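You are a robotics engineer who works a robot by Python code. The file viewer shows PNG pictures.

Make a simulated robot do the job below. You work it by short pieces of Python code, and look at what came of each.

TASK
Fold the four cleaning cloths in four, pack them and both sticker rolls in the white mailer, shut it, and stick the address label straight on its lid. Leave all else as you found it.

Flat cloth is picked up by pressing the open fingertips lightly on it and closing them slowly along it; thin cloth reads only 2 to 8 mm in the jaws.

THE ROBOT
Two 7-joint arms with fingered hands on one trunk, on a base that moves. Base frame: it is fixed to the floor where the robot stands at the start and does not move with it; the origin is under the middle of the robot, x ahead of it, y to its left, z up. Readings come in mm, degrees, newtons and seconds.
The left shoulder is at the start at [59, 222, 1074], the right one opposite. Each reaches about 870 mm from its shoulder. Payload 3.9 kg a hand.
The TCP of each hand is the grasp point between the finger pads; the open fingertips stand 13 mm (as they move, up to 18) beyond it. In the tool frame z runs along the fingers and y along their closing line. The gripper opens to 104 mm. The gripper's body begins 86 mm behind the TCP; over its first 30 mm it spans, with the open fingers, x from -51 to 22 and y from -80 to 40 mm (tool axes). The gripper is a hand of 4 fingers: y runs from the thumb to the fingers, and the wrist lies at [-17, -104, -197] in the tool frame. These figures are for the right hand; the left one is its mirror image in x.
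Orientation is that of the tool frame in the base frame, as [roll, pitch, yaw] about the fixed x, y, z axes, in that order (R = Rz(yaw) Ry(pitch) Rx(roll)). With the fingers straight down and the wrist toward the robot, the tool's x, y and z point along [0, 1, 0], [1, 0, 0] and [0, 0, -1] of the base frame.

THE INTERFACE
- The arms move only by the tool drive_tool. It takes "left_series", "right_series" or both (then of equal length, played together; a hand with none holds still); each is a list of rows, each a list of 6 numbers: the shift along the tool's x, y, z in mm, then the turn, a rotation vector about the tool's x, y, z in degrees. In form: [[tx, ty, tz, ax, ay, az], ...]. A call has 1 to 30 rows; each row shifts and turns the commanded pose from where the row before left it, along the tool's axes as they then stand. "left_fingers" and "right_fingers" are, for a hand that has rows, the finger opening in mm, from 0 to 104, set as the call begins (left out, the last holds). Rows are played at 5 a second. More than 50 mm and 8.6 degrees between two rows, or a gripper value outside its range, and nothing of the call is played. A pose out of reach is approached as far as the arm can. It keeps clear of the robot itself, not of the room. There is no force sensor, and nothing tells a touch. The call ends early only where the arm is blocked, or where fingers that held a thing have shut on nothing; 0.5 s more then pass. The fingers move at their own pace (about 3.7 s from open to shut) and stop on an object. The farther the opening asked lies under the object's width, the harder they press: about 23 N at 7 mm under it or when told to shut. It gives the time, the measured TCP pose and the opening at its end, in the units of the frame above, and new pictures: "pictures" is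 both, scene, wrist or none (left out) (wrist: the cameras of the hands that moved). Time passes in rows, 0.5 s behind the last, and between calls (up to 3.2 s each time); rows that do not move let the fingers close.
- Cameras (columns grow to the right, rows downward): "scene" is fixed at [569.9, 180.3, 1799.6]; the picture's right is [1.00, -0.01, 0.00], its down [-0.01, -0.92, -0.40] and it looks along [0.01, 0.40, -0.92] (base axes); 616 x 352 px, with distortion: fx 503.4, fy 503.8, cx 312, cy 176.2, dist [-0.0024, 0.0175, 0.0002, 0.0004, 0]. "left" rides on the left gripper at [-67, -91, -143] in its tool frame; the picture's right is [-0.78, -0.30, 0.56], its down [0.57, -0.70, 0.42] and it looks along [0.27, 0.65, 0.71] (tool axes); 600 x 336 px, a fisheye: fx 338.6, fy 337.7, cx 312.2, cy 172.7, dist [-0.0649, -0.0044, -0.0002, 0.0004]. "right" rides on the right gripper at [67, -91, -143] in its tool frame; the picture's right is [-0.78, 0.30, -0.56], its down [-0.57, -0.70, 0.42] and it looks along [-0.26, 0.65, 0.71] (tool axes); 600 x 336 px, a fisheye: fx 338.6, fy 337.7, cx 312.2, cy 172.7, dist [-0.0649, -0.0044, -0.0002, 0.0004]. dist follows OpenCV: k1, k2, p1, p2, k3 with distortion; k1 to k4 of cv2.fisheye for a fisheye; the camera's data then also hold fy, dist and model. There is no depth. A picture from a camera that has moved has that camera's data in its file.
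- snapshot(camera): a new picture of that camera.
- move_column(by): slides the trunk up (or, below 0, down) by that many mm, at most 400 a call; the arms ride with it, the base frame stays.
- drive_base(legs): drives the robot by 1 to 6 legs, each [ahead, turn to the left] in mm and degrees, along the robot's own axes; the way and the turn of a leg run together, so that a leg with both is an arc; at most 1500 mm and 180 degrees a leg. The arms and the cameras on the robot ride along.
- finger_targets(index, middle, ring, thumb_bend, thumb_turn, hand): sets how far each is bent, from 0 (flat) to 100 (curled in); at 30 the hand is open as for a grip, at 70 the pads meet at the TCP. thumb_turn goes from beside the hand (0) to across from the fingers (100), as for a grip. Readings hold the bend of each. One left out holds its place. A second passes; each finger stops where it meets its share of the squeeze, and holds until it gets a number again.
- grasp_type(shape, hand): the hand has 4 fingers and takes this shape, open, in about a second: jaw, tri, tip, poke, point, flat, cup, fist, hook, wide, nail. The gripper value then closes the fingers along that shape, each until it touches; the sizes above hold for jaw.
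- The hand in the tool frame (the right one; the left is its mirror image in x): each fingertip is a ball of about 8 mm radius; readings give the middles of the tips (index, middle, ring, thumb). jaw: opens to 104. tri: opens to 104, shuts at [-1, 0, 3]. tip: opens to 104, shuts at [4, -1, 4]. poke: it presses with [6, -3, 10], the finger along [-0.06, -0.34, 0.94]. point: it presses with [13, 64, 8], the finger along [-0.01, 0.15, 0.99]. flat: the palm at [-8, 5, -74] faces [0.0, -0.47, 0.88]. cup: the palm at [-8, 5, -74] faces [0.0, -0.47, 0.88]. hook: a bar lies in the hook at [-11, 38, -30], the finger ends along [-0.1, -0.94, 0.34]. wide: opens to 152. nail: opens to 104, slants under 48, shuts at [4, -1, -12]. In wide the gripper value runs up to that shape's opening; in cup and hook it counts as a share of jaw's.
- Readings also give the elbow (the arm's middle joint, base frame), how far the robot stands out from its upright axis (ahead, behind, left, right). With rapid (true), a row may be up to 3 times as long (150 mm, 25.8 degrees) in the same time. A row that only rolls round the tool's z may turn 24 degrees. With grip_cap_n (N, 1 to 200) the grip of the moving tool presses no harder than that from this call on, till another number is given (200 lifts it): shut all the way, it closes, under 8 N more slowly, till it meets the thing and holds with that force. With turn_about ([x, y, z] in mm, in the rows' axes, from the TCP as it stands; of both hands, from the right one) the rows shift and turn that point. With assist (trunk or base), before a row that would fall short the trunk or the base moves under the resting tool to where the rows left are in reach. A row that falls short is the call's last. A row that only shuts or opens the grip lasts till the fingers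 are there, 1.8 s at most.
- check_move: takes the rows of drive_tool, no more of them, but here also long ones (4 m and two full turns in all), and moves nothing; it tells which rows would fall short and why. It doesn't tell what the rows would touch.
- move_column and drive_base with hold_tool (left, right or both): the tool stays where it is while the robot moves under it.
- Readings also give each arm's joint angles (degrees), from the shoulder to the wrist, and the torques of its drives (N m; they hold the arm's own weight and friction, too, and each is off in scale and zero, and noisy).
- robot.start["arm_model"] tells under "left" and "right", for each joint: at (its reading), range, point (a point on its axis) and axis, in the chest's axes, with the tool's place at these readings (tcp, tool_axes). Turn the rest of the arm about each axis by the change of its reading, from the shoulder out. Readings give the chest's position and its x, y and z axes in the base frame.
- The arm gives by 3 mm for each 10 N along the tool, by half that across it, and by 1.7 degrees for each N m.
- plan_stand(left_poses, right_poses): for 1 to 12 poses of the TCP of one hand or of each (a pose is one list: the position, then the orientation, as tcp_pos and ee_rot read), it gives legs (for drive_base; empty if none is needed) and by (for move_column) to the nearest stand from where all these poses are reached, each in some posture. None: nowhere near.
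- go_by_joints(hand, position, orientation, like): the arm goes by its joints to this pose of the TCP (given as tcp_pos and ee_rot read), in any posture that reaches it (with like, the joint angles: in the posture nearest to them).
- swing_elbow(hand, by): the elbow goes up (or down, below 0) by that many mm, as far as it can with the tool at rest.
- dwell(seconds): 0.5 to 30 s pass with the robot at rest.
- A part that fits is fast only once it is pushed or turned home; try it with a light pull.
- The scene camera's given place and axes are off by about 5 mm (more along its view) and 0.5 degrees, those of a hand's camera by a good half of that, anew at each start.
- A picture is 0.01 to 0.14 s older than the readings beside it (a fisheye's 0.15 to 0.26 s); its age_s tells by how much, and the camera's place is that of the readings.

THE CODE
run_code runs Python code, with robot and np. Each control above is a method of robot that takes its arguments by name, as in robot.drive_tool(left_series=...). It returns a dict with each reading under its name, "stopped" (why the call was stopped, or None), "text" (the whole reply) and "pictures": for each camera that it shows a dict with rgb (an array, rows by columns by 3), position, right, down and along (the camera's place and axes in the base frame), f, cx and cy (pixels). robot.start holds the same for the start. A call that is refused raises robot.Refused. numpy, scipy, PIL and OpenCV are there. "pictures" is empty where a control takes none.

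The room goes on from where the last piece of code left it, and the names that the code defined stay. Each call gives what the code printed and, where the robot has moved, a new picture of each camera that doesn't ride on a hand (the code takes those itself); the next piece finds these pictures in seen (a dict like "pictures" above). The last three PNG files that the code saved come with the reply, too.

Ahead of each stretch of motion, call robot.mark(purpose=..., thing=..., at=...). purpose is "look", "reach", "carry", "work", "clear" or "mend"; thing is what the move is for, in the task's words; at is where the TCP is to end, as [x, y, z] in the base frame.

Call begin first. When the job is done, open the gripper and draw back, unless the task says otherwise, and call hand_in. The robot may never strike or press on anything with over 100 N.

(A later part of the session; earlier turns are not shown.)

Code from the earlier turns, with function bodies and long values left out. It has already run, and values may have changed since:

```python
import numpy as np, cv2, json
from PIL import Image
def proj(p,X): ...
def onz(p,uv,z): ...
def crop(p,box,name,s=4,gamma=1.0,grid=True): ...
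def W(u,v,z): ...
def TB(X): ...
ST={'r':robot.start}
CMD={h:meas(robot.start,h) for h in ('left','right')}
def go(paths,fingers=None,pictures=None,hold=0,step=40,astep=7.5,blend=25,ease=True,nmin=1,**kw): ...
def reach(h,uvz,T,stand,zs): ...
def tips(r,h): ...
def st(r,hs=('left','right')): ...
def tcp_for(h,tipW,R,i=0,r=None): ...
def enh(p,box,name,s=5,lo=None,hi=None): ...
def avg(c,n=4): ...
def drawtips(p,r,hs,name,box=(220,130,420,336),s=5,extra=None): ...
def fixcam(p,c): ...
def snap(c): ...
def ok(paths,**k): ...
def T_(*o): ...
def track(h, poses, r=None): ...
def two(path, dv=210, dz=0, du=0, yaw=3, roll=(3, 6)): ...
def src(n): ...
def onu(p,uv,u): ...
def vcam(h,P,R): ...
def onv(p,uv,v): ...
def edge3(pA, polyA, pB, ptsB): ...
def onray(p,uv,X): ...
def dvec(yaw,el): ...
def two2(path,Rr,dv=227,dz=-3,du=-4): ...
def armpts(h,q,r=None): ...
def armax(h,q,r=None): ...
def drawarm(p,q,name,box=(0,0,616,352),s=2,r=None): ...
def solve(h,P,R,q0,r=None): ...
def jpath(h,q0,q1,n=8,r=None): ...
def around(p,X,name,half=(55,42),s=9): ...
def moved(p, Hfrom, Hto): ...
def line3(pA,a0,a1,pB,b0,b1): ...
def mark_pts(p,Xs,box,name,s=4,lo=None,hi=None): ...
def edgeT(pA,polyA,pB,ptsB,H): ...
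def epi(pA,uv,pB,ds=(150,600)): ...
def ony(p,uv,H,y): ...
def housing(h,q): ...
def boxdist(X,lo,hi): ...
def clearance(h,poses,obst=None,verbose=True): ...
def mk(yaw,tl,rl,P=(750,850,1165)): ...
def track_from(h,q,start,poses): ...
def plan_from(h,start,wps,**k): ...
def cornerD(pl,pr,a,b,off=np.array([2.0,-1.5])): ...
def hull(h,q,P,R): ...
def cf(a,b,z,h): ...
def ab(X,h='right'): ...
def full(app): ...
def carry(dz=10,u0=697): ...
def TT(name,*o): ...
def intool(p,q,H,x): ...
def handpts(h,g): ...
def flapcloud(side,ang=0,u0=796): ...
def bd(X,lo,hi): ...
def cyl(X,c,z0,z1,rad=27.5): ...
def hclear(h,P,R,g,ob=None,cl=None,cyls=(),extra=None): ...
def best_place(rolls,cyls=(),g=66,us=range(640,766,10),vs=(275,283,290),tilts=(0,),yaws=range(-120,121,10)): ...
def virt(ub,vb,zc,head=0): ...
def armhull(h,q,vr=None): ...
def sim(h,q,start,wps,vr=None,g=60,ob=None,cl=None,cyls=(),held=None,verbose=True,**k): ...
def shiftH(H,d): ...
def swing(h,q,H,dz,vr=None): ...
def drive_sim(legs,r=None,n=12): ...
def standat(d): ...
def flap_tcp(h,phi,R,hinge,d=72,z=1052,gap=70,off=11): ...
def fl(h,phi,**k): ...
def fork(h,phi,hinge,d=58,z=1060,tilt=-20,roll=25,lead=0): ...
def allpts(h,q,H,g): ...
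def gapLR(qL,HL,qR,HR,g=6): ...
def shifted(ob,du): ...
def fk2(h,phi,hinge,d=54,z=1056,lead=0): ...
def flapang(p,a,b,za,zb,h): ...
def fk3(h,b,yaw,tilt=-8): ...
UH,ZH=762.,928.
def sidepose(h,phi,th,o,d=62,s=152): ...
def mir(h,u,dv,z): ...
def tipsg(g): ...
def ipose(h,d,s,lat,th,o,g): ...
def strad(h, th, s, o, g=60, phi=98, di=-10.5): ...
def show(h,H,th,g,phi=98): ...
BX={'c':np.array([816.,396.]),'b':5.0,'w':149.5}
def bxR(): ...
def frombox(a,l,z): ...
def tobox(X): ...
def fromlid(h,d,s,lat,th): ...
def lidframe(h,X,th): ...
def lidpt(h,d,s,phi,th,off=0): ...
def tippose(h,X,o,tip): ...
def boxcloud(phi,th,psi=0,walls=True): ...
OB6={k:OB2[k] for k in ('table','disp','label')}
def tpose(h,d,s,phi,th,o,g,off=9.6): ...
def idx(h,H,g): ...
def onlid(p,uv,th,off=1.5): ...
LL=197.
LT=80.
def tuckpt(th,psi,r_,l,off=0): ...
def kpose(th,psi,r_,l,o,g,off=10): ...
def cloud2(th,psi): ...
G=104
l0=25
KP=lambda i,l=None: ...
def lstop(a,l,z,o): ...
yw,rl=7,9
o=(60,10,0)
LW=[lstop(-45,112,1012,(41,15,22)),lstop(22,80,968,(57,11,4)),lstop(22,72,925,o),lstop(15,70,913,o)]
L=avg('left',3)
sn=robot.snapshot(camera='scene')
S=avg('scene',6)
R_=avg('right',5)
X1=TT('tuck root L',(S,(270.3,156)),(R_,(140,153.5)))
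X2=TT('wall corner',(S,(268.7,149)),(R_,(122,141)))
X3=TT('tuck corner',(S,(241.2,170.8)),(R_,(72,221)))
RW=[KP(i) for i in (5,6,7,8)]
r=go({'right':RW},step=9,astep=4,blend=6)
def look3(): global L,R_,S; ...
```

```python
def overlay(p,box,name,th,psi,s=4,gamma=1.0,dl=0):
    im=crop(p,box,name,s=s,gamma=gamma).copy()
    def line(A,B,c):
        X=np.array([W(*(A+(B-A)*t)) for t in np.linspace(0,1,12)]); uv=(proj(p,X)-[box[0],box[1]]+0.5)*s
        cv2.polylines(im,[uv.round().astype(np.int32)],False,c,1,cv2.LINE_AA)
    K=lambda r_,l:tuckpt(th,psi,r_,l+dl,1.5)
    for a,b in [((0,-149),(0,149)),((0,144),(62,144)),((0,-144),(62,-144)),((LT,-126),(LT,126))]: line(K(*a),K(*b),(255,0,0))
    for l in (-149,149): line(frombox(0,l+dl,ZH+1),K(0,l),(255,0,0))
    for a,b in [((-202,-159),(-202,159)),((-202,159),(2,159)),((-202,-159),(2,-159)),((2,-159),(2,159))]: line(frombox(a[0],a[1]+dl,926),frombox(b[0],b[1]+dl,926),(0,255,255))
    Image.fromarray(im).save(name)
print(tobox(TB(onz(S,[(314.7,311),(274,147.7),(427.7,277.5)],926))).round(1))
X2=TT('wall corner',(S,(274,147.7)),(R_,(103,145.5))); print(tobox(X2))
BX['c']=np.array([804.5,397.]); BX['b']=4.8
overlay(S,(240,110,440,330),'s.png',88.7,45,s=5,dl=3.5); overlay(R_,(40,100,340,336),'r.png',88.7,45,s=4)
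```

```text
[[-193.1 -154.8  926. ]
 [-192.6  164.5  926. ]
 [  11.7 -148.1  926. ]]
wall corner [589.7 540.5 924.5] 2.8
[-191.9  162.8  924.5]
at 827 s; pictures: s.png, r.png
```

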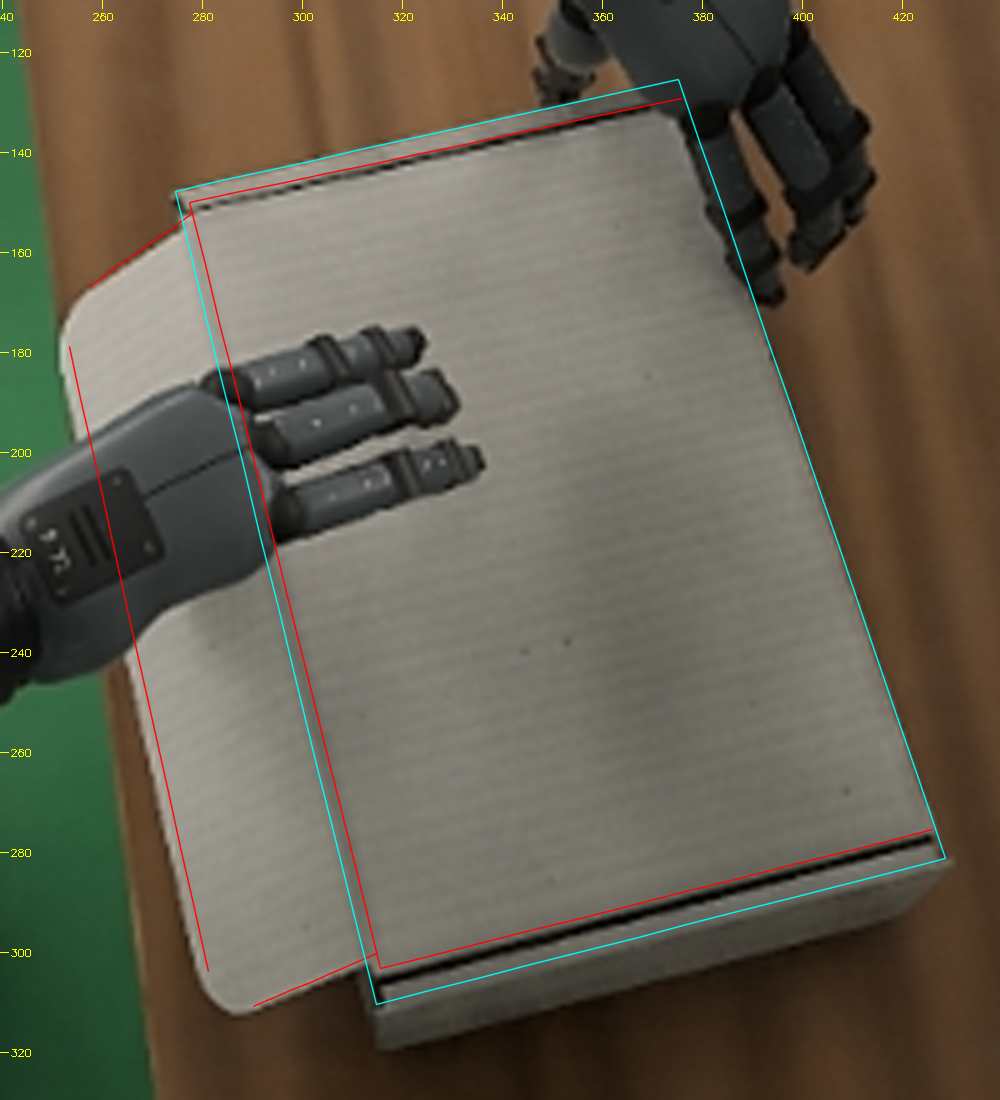

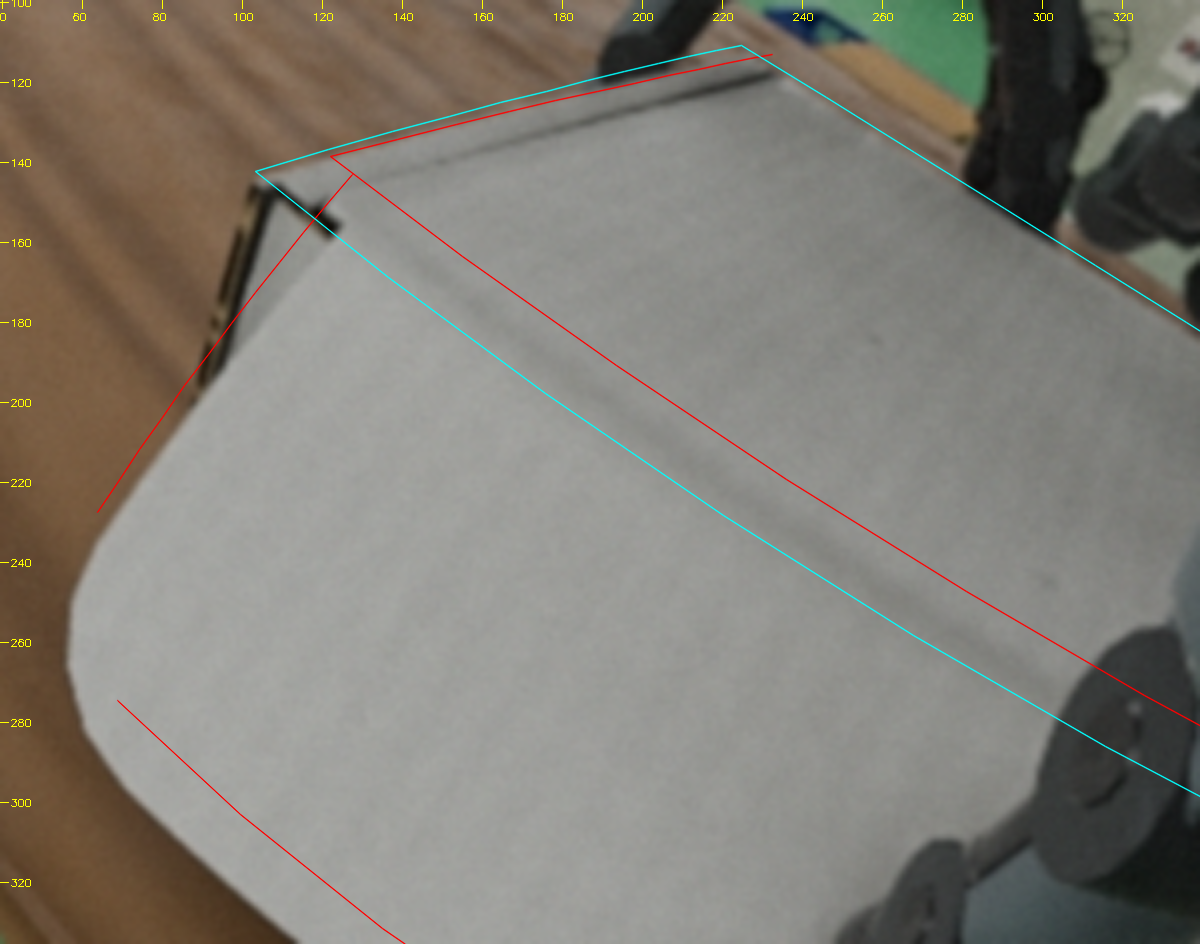

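```python
ZH=926.
RW=[kpose(89.7,47,53,l0,(yw,34,rl),G,off=7),kpose(88.7,57,58,l0,(yw,34,rl),G,off=6),kpose(87,66,59,l0,(yw,34,rl),G,off=6)]
print(tobox(TB(CMD['right'][0]+CMD['right'][1]@tipsg(G)[1])).round(1),[tobox(TB(H[0]+H[1]@tipsg(G)[1])).round(1) for H in RW])
sim('right',r['right_joint angles'],CMD['right'],RW,g=104,ob=OB6,cl=cloud2(87,66))
print(ok({'right':RW}))
robot.mark(purpose='work',thing='white mailer tuck flap',at=RW[-1][0].tolist())
r=go({'right':RW},step=7,astep=4,blend=6); st(r); look3()
overlay(S,(240,110,440,330),'s.png',87,66,s=5,dl=3); overlay(R_,(40,60,340,336),'r.png',87,66,s=4)
```

```text
[-232.2   23.   906.7] [array([-238.4,   25. ,  893.3]), array([-234.6,   25. ,  885.9]), array([-228.9,   25. ,  886.5])]
right 2 rows; err 0.0 q [ 10.  17. -62.  75. -75. -33. 114.] elbow [ 251.   65. 1134.] |J6|min 33.0 {'lid': (6, 1, 14), 'tuck': (-4, 1, 18), 'walls': (19, 1, 18)}
ok
right uvz [615.9 412.5 927.8] err [-6.4  0.2  4.8] aerr [-0.1  1.6  0.4] gap 91.5 q [  9.  17. -61.  78. -71. -33. 109.]
t 830.7
left err [2.9 0.2 3.5] tipz [916.  917.  920.  898.3] gap 94.0 tq [10.93, 3.93, 2.75, 6.29, 0.22, -1.44, 0.06] bend [35.0, 30.0, 30.0, 36.0, 98.0]
right err [-6.4  0.2  4.8] tipz [958.6 955.2 953.3 894.5] gap 91.5 tq [4.74, 0.12, 3.91, 1.89, 0.2, -0.35, -0.36] bend [31.0, 30.0, 30.0, 40.0, 97.0]
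R [[-137.4, 49.9, 958.6], [-131.5, 27.6, 955.2], [-129.4, 3.6, 953.3], [-236.5, 26.1, 894.5]] [1.1, -60.2, 1.4]
L [[5.2, 73.4, 916.0], [27.4, 79.7, 917.0], [48.5, 92.4, 920.0], [-41.1, 174.3, 898.3]]
at 831 s; pictures: scene, l.png, s.png, r.png
```

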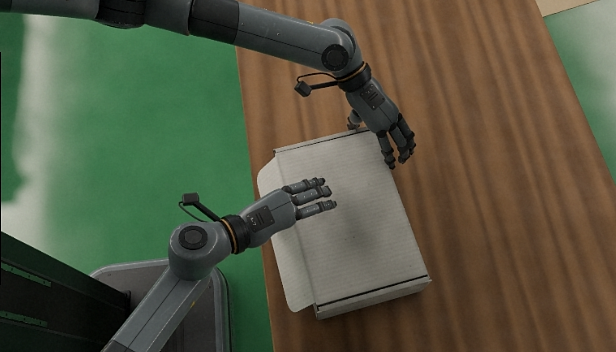

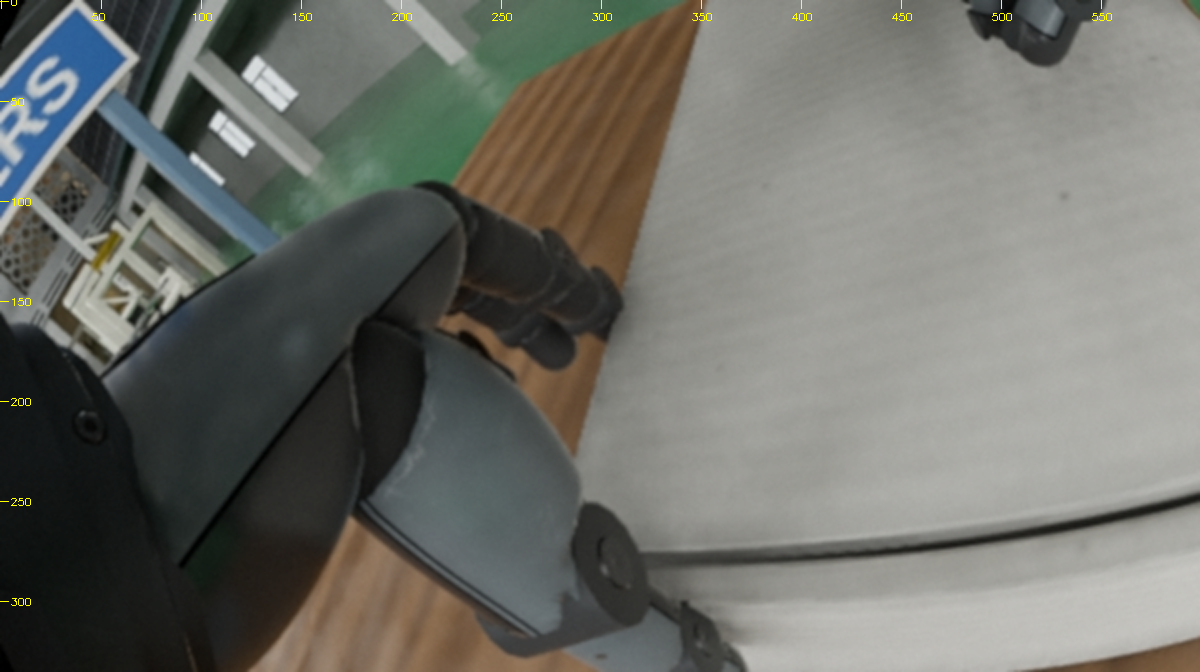

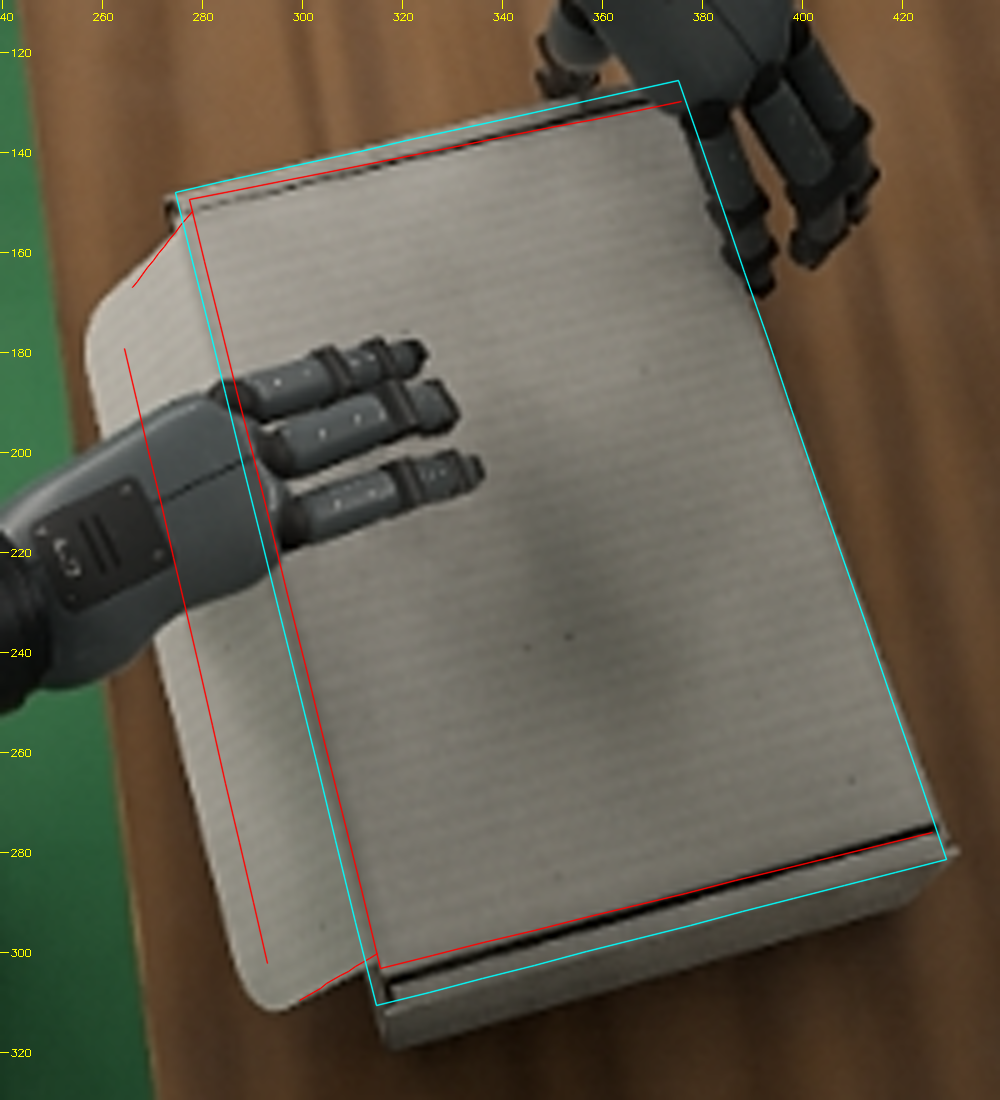

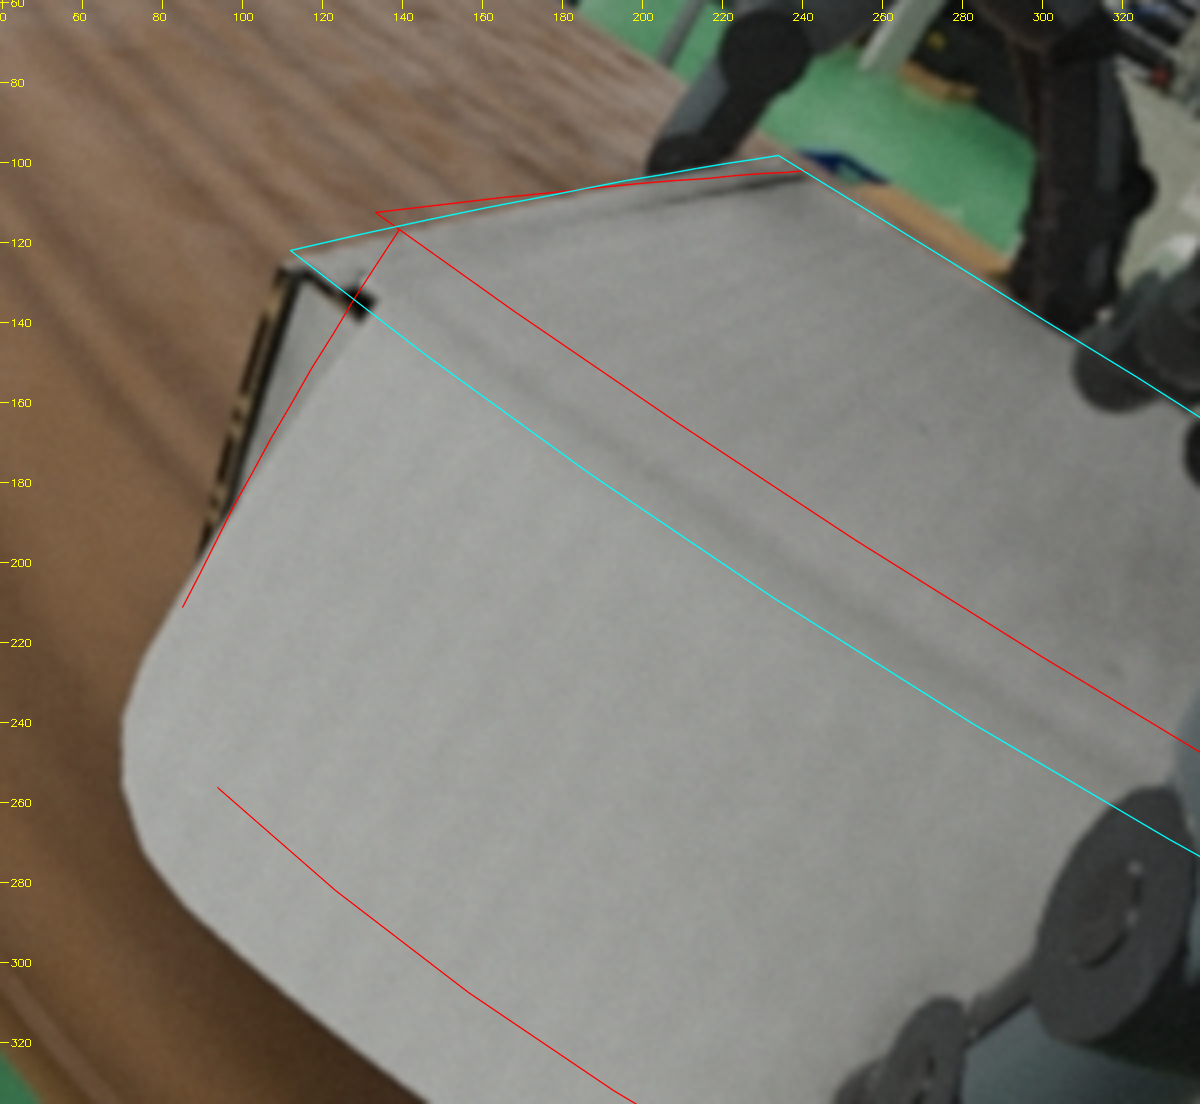

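```python
def tcmd(a,z,tl,l=25): return tippose('right',frombox(a,l,z),(yw,tl,rl),tipsg(G)[1])
RW=[tcmd(-229,896,34)]
robot.mark(purpose='work',thing='white mailer tuck flap',at=RW[-1][0].tolist())
r=go({'right':RW},step=4,astep=4,blend=3); st(r); look3()
overlay(S,(240,110,440,330),'s.png',88.5,58,s=5,dl=3); overlay(R_,(40,60,340,336),'r.png',88.5,58,s=4)
```

```text
right uvz [616.8 413.  930.9] err [-5.4  0.7 -1.7] aerr [-0.1  0.7  0.2] gap 91.4 q [  9.  17. -61.  78. -72. -33. 110.]
t 832.9
left err [3.6 0.7 2.7] tipz [914.5 916.  919.  898. ] gap 97.8 tq [12.06, 3.74, 2.66, 5.9, 0.07, -1.15, -0.03] bend [35.0, 30.0, 30.0, 20.0, 98.0]
right err [-5.4  0.7 -1.7] tipz [962.4 959.1 957.2 898.1] gap 91.4 tq [9.31, -2.56, 5.94, 7.09, -0.78, -1.06, -0.11] bend [31.0, 30.0, 30.0, 40.0, 97.0]
R [[-136.9, 50.1, 962.4], [-131.0, 27.8, 959.1], [-129.0, 3.9, 957.2], [-234.8, 25.6, 898.1]] [0.1, -59.3, 0.3]
L [[5.2, 75.4, 914.5], [28.2, 80.2, 916.0], [49.3, 93.0, 919.0], [-42.0, 177.3, 898.0]]
at 834 s; pictures: scene, l.png, s.png, r.png
```

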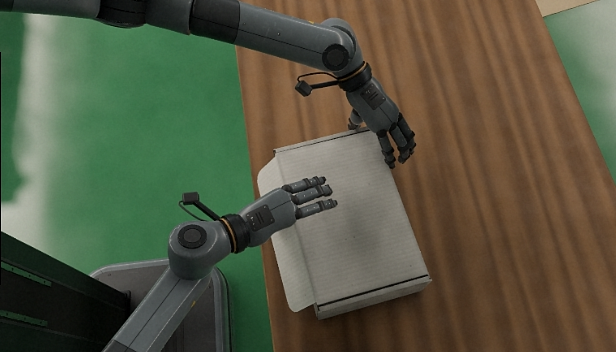

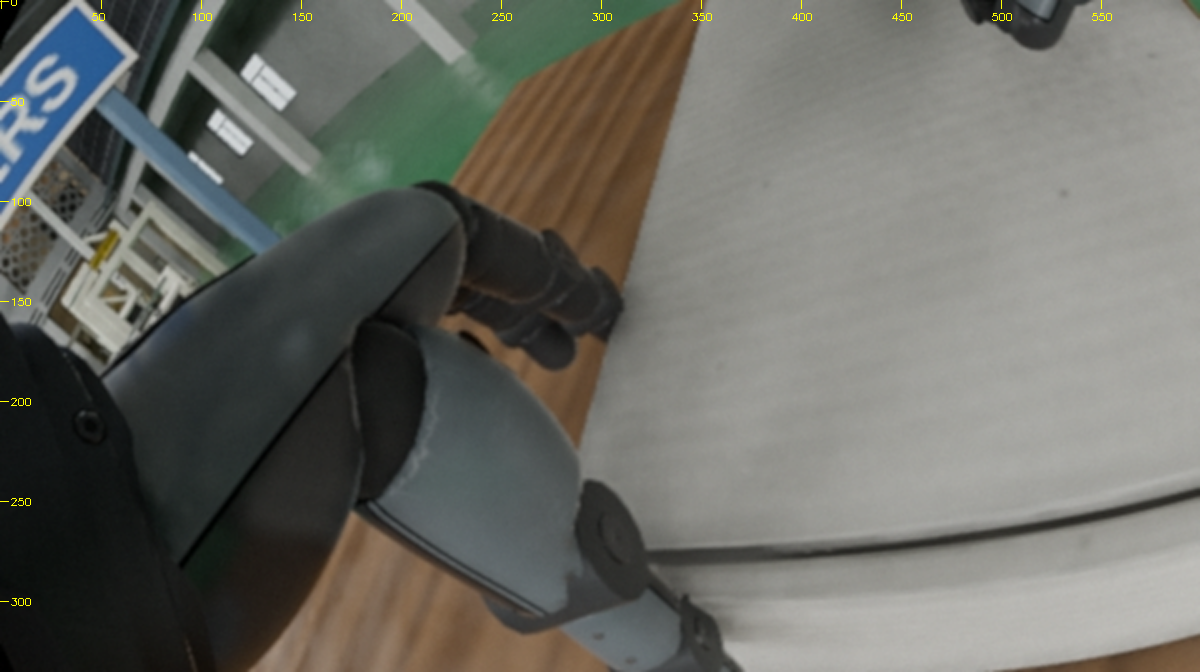

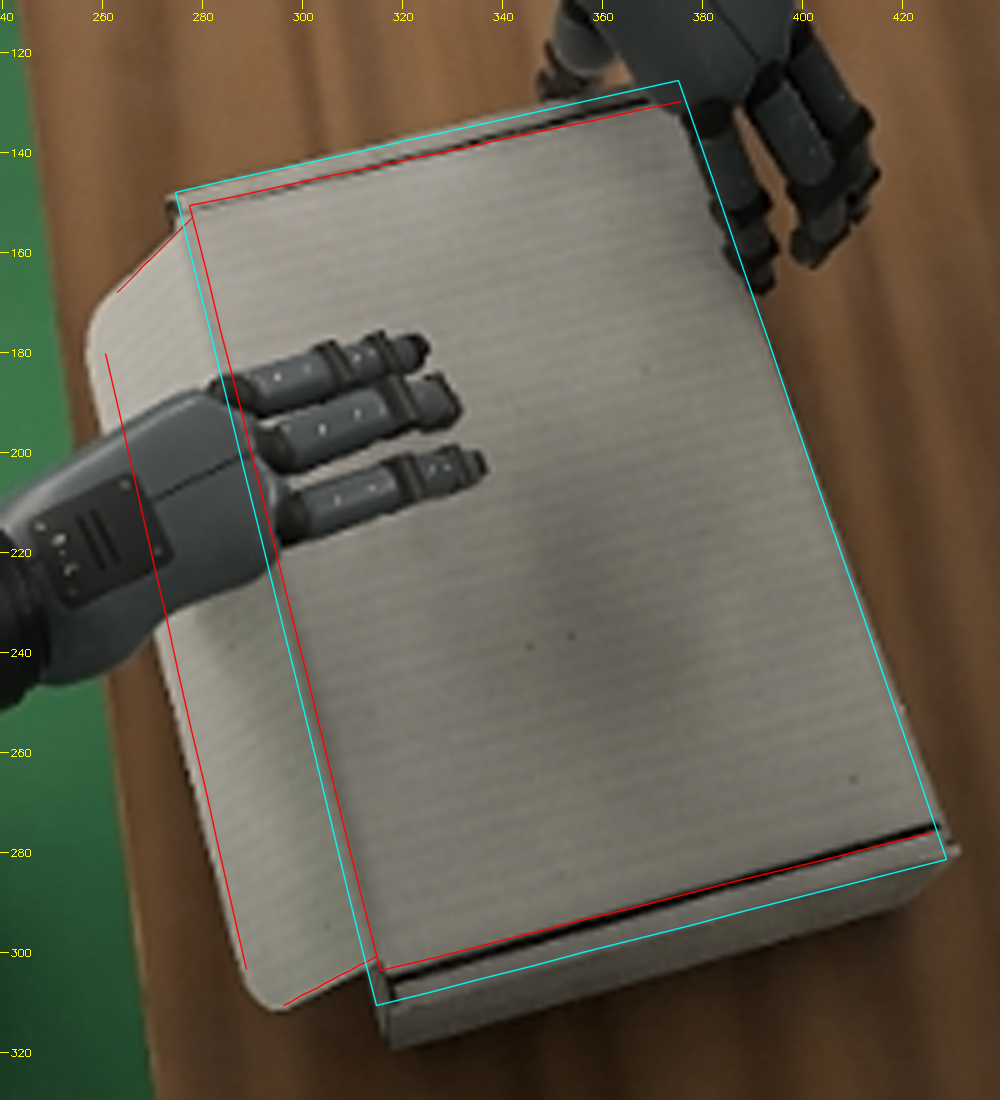

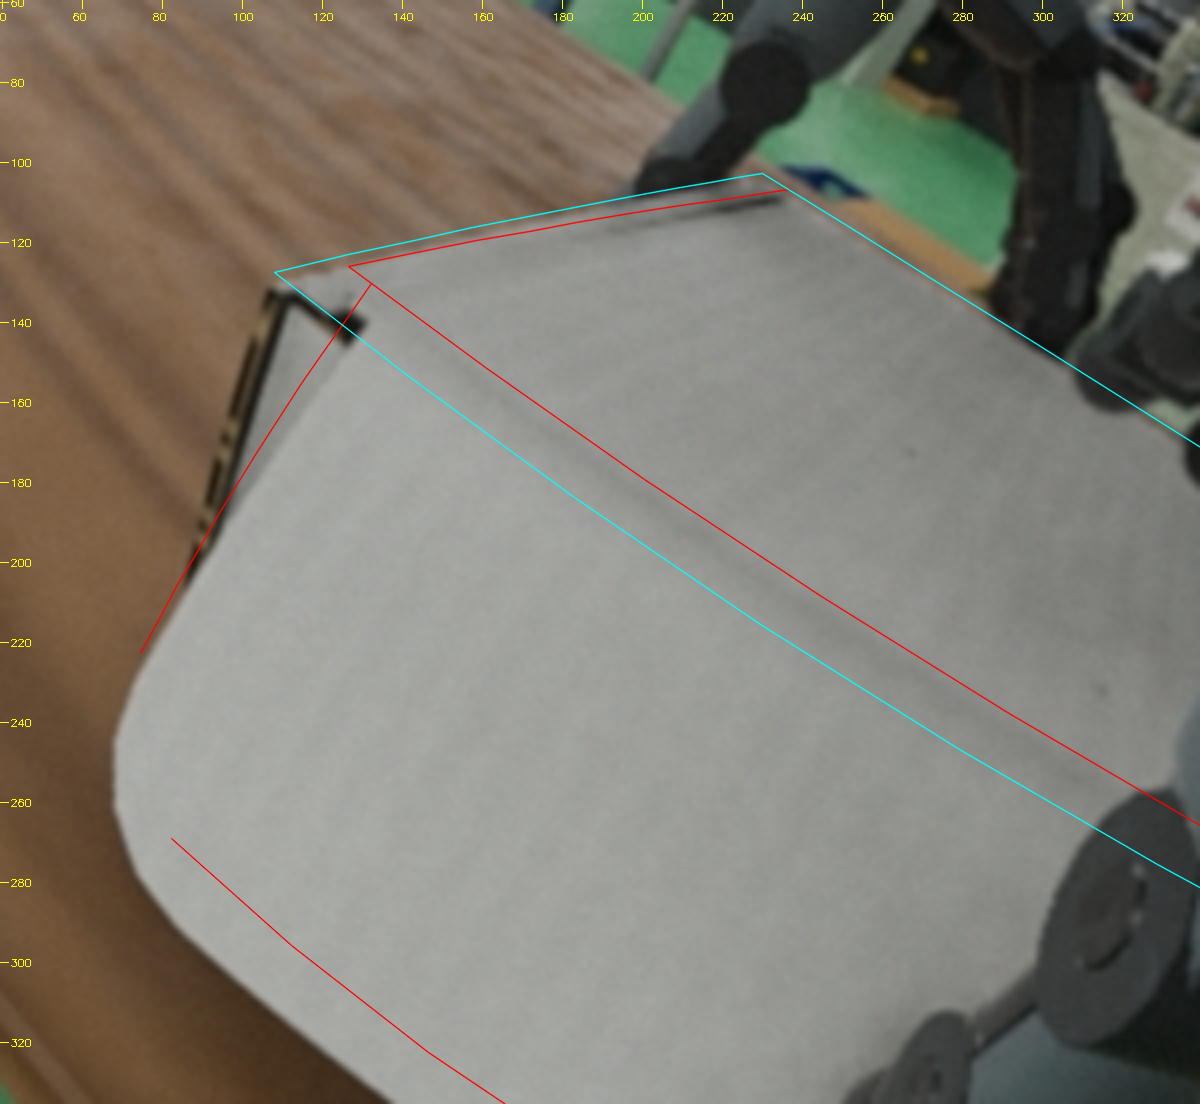

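```python
robot.mark(purpose='work',thing='white mailer tuck flap',at=CMD['right'][0].tolist())
r=robot.finger_targets(index=0,middle=0,ring=0,hand='right'); ST['r']=r; st(r)
print(r['right_fingertips'],r['left_fingertips'])
def ik2(a,z):
    d=np.hypot(a,z); psi=np.degrees(np.arccos((d*d-LL*LL-LT*LT)/(2*LL*LT))); th=np.degrees(np.arctan2(-a,z))-np.degrees(np.arcsin(LT*np.sin(np.radians(psi))/d)); return th,psi
LT=81.; LL=198.
for e in [(-253,-57),(-241,-25),(-226,10),(-208,22),(-190,22)]: print(e,np.round(ik2(*e)))
look3()
```

```text
left err [4.  0.2 3. ] tipz [914.  916.5 919.4 897.5] gap 101.4 tq [10.66, 3.68, 3.09, 4.8, 0.07, -1.28, -0.14] bend [35.0, 30.0, 30.0, 34.0, 98.0]
right err [-3.7  1.2  0.2] tipz [ 974.4  995.1 1001.1  898.8] gap 115.2 tq [6.24, -1.88, 4.66, 5.42, -0.32, -0.73, -0.33] bend [22.0, 7.0, 0.0, 12.0, 97.0]
[[13.0, 68.9, -2.2], [-10.8, 96.8, -12.4], [-39.2, 97.1, -24.2], [0.2, -61.1, 0.3]] [[-11.8, 51.9, 4.9], [10.7, 59.9, 3.8], [35.3, 60.3, 0.8], [0.0, -59.4, 1.4]]
(-253, -57) [89. 48.]
(-241, -25) [78. 66.]
(-226, 10) [67. 80.]
(-208, 22) [61. 94.]
(-190, 22) [ 59. 107.]
R [[-130.8, 51.1, 974.4], [-108.1, 28.5, 995.1], [-108.1, -1.6, 1001.1], [-234.4, 26.1, 898.8]] [0.2, -61.1, 0.3]
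L [[5.3, 74.8, 914.0], [28.5, 79.7, 916.5], [49.6, 92.4, 919.4], [-40.8, 175.5, 897.5]]
at 835 s; pictures: scene, s.png, l.png, r.png
```

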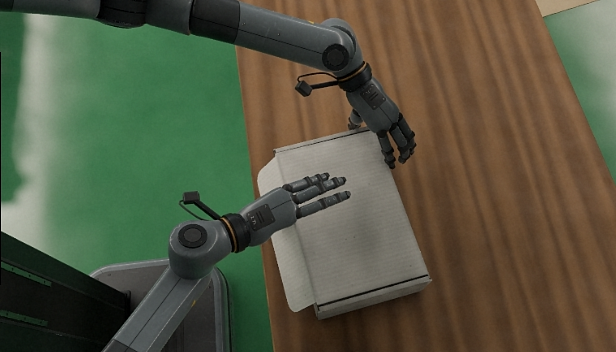

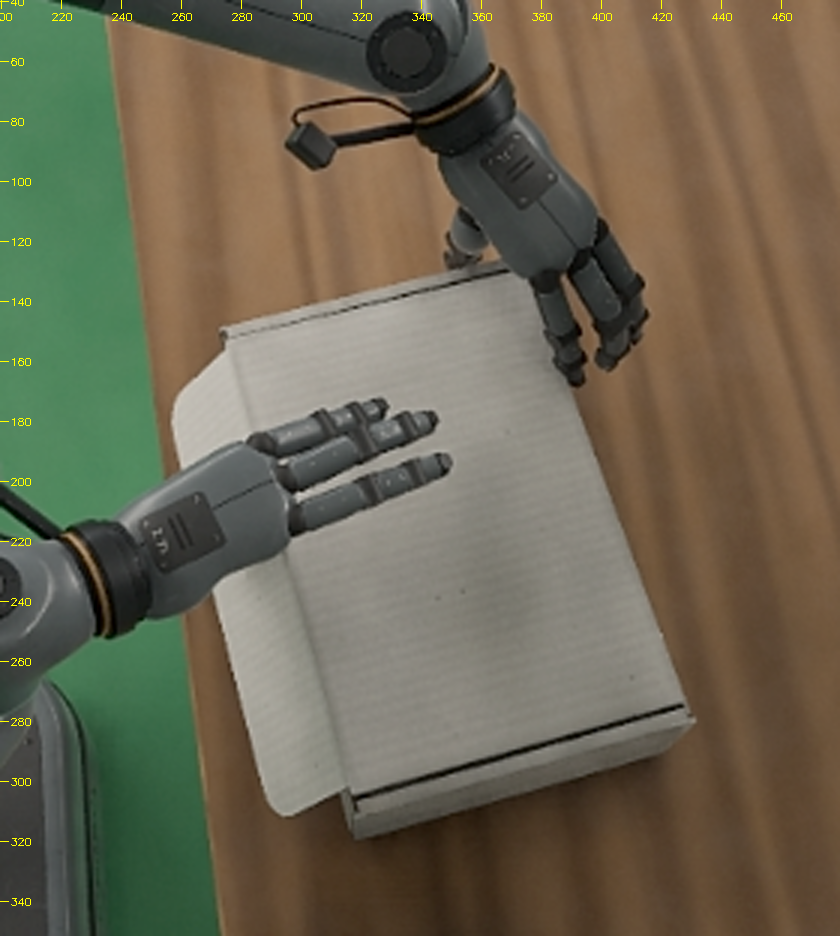

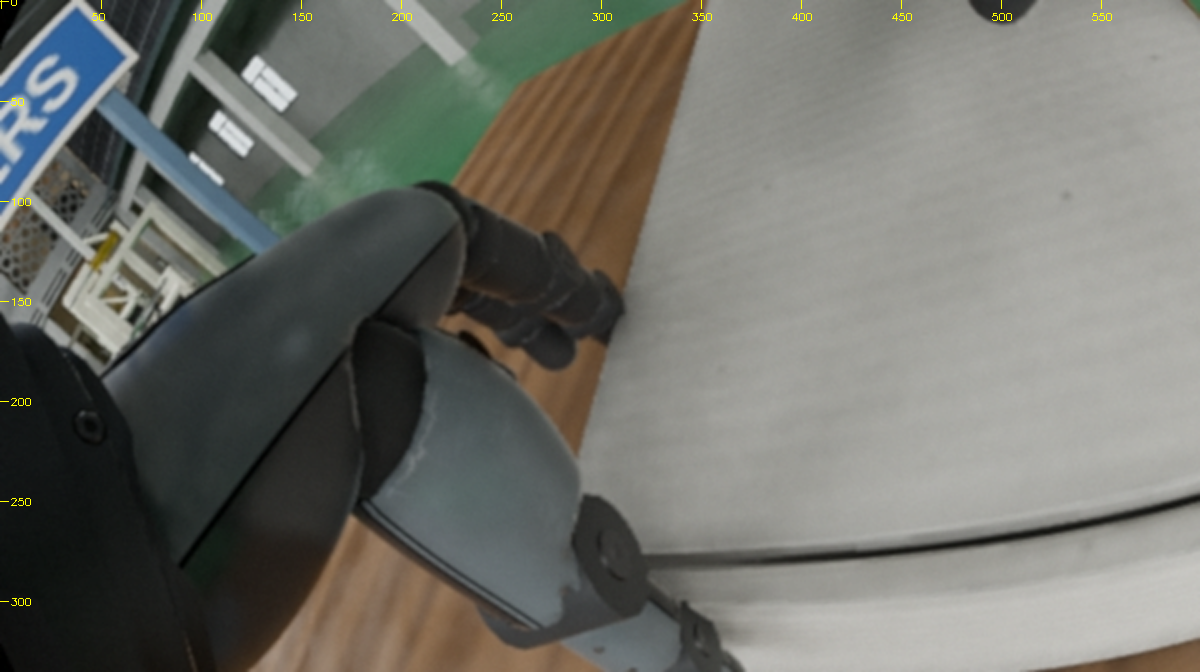

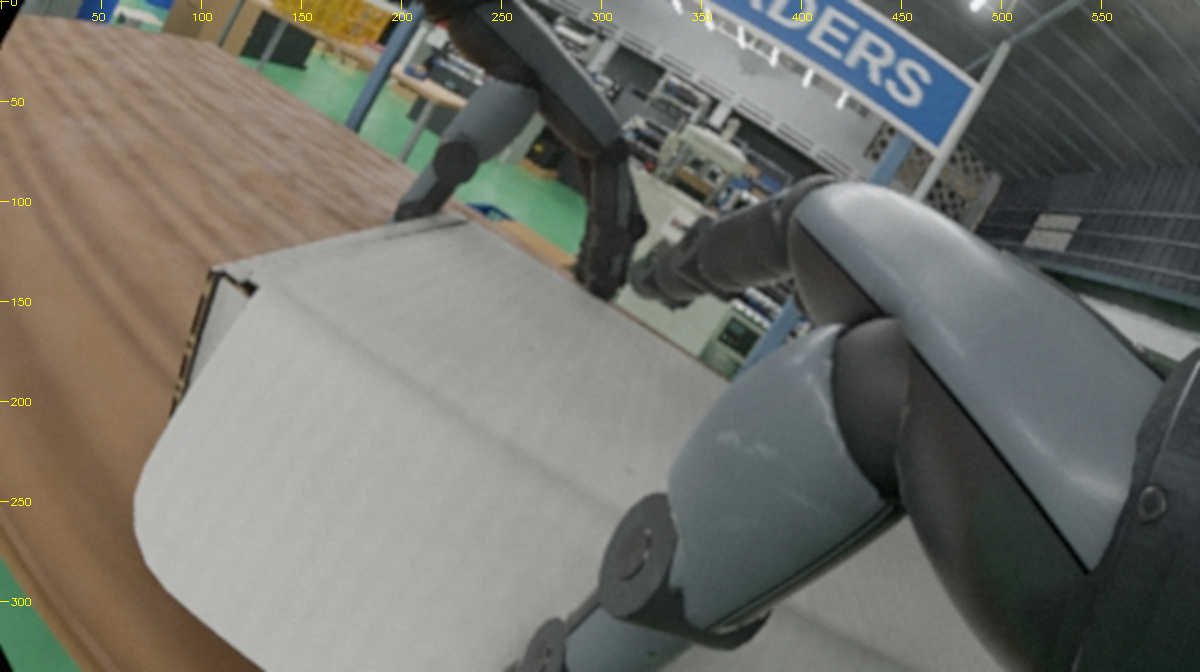

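```python
look3(); print(r['text'])
```

```text
R [[-130.8, 51.1, 974.4], [-108.1, 28.5, 995.1], [-108.1, -1.6, 1001.1], [-234.4, 26.1, 898.8]] [0.2, -61.1, 0.3]
L [[5.3, 74.8, 914.0], [28.5, 79.7, 916.5], [49.6, 92.4, 919.4], [-40.8, 175.5, 897.5]]
clock: 835.1
left_tcp_pos: [697.3, 631.1, 909.5]
left_ee_rot: [169.7, 0.1, 44.0]
left_finger_gap: 101.4
left_shape: jaw
left_bend: [35.0, 30.0, 30.0, 34.0, 98.0]
left_fingertips: [[-11.8, 51.9, 4.9], [10.7, 59.9, 3.8], [35.3, 60.3, 0.8], [0.0, -59.4, 1.4]]
left_joint angles: [31.6, 32.7, -33.5, 61.3, 83.7, -42.8, -55.3]
left_joint torques: [10.66, 3.68, 3.09, 4.8, 0.07, -1.28, -0.14]
left_elbow: [286.8, 736.0, 1215.1]
right_tcp_pos: [550.6, 500.4, 932.8]
right_ee_rot: [146.1, -7.7, 115.4]
right_finger_gap: 115.2
right_shape: fingers
right_bend: [22.0, 7.0, 0.0, 12.0, 97.0]
right_fingertips: [[13.0, 68.9, -2.2], [-10.8, 96.8, -12.4], [-39.2, 97.1, -24.2], [0.2, -61.1, 0.3]]
right_joint angles: [8.7, 16.9, -61.4, 78.0, -72.1, -33.3, 109.8]
right_joint torques: [6.24, -1.88, 4.66, 5.42, -0.32, -0.73, -0.33]
right_elbow: [233.1, 99.1, 1133.0]
trunk travel left (down, up): [-864.0, 76.0]
robot x, y, heading: [76.0, 364.6, 6.1]
stands out: [720.0, 240.0, 420.0, 360.0]
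chest position: [72.7, 364.2, 1411.6]
chest axes: [[0.9947, 0.1027, 0.0005], [-0.1027, 0.9947, 0.0], [-0.0005, 0.0, 1.0]]
at 835 s; pictures: s.png, l.png, r.png
```

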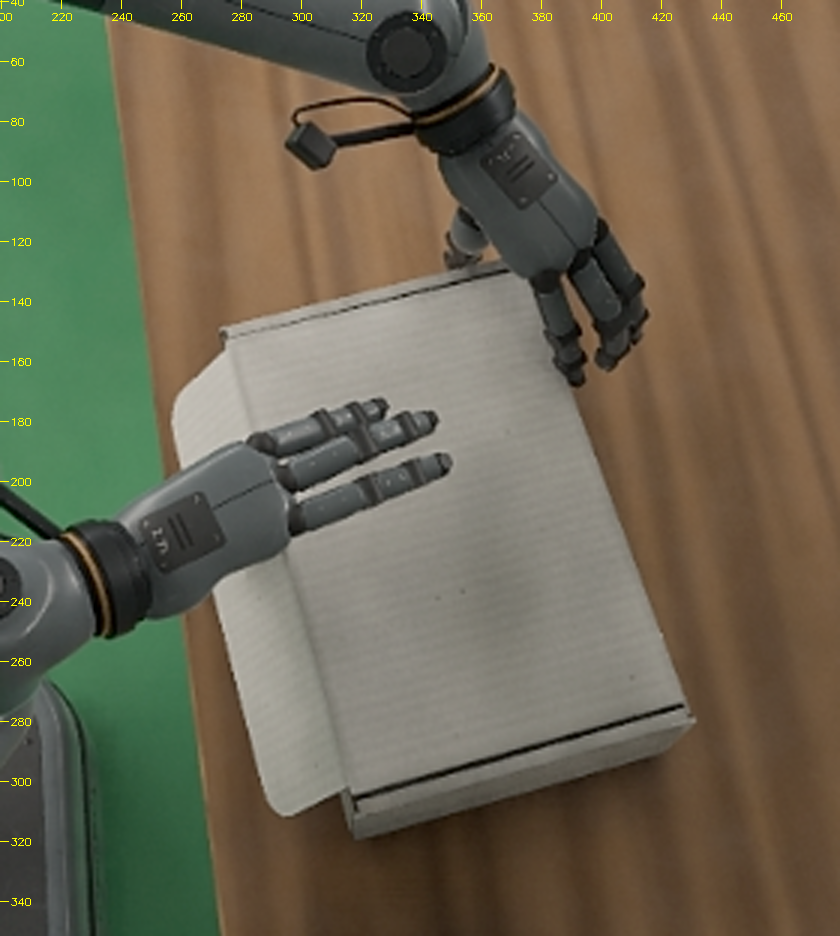

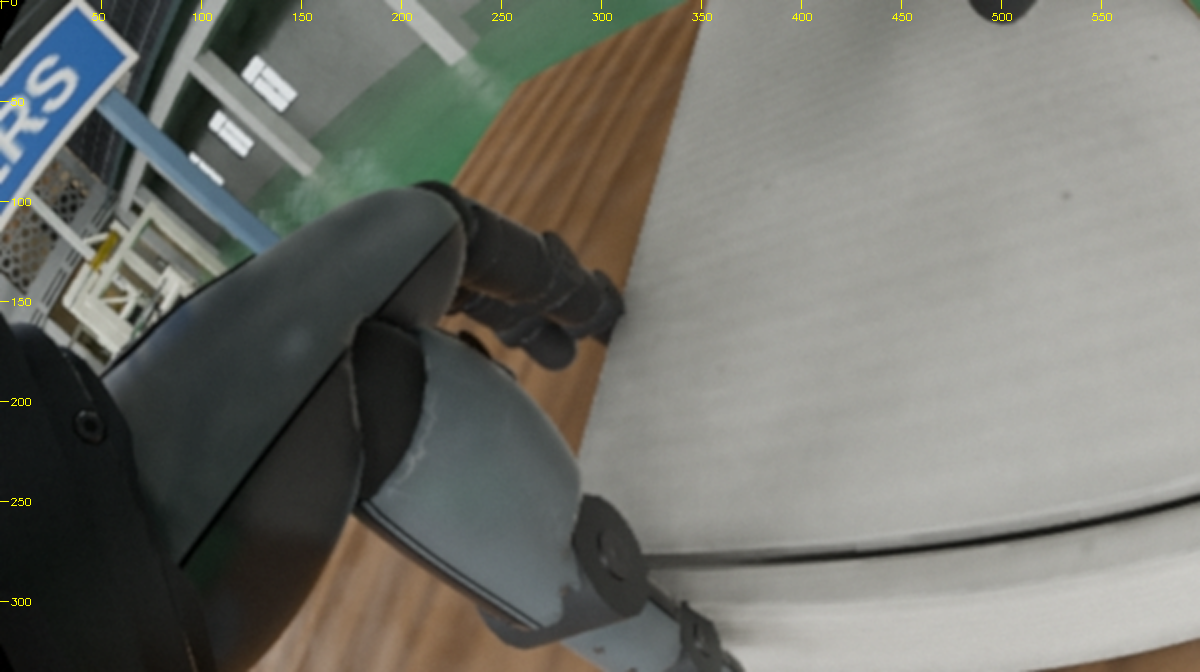

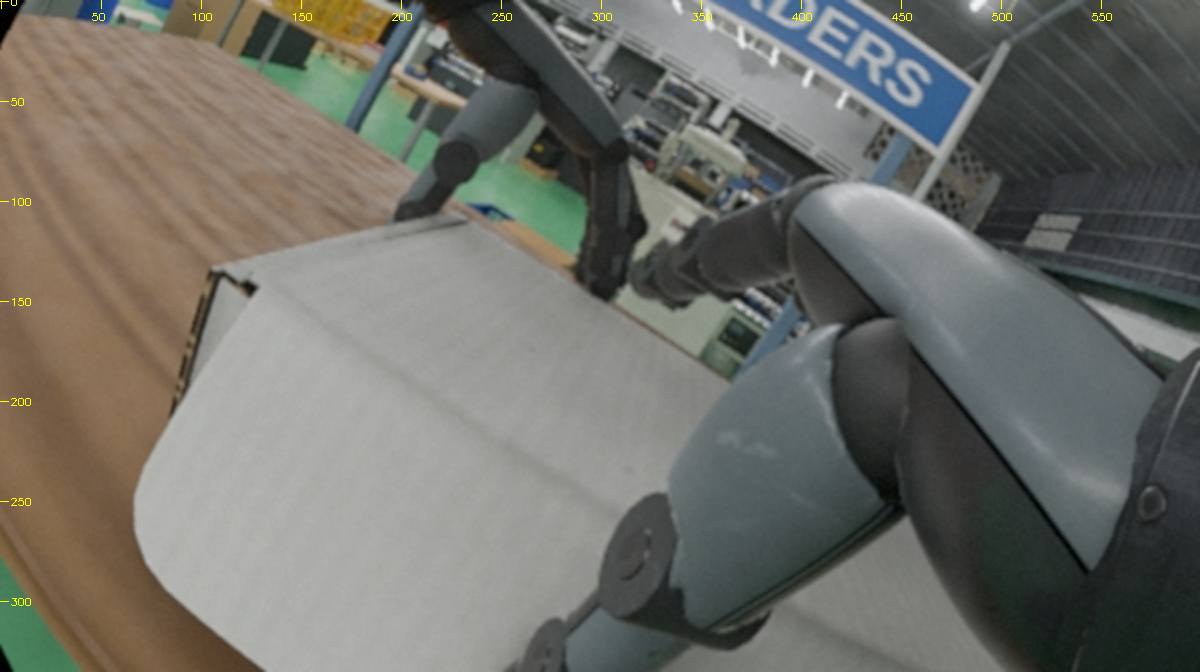

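```python
TT_=np.array([0,-61,1.])
def tcmd(a,z,tl,l=25,yw=7,rl=6): return tippose('right',frombox(a,l,ZH+z),(yw,tl,rl),TT_)
RW=[tcmd(-240,-29,34,rl=8),tcmd(-250,-39,34,rl=7)]
robot.mark(purpose='work',thing='white mailer tuck flap',at=RW[-1][0].tolist())
r=go({'right':RW},step=6,astep=4,blend=3); st(r); look3(); print(r['right_fingertips'])
overlay(S,(240,110,440,330),'s.png',90,46,s=5,dl=3); overlay(R_,(40,60,340,336),'r.png',90,46,s=4)
```

```text
right uvz [600.4 412.1 922.5] err [-1.9  1.   0.6] aerr [0.3 0.2 0.1] gap 121.0 q [  7.  17. -63.  78. -76. -36. 111.]
t 836.6
left err [3.3 0.1 3.3] tipz [914.1 916.8 919.8 898. ] gap 95.4 tq [11.09, 4.75, 2.43, 5.17, -0.17, -0.94, -0.07] bend [35.0, 30.0, 30.0, 34.0, 97.0]
right err [-1.9  1.   0.6] tipz [976.1 996.8 992.4 890.8] gap 121.0 tq [4.87, -1.47, 2.82, 5.48, -0.26, -0.28, -0.19] bend [13.0, 0.0, 0.0, 21.0, 99.0]
R [[-144.5, 52.4, 976.1], [-122.9, 28.7, 996.8], [-127.6, -1.2, 992.4], [-245.7, 26.2, 890.8]] [-0.9, -54.2, 1.7]
L [[4.3, 75.9, 914.1], [27.6, 79.5, 916.8], [48.8, 92.1, 919.8], [-42.0, 177.1, 898.0]]
[[14.6, 79.4, -9.5], [-10.5, 106.4, -19.6], [-39.2, 97.1, -24.2], [-0.9, -54.2, 1.7]]
at 837 s; pictures: scene, l.png, s.png, r.png
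```

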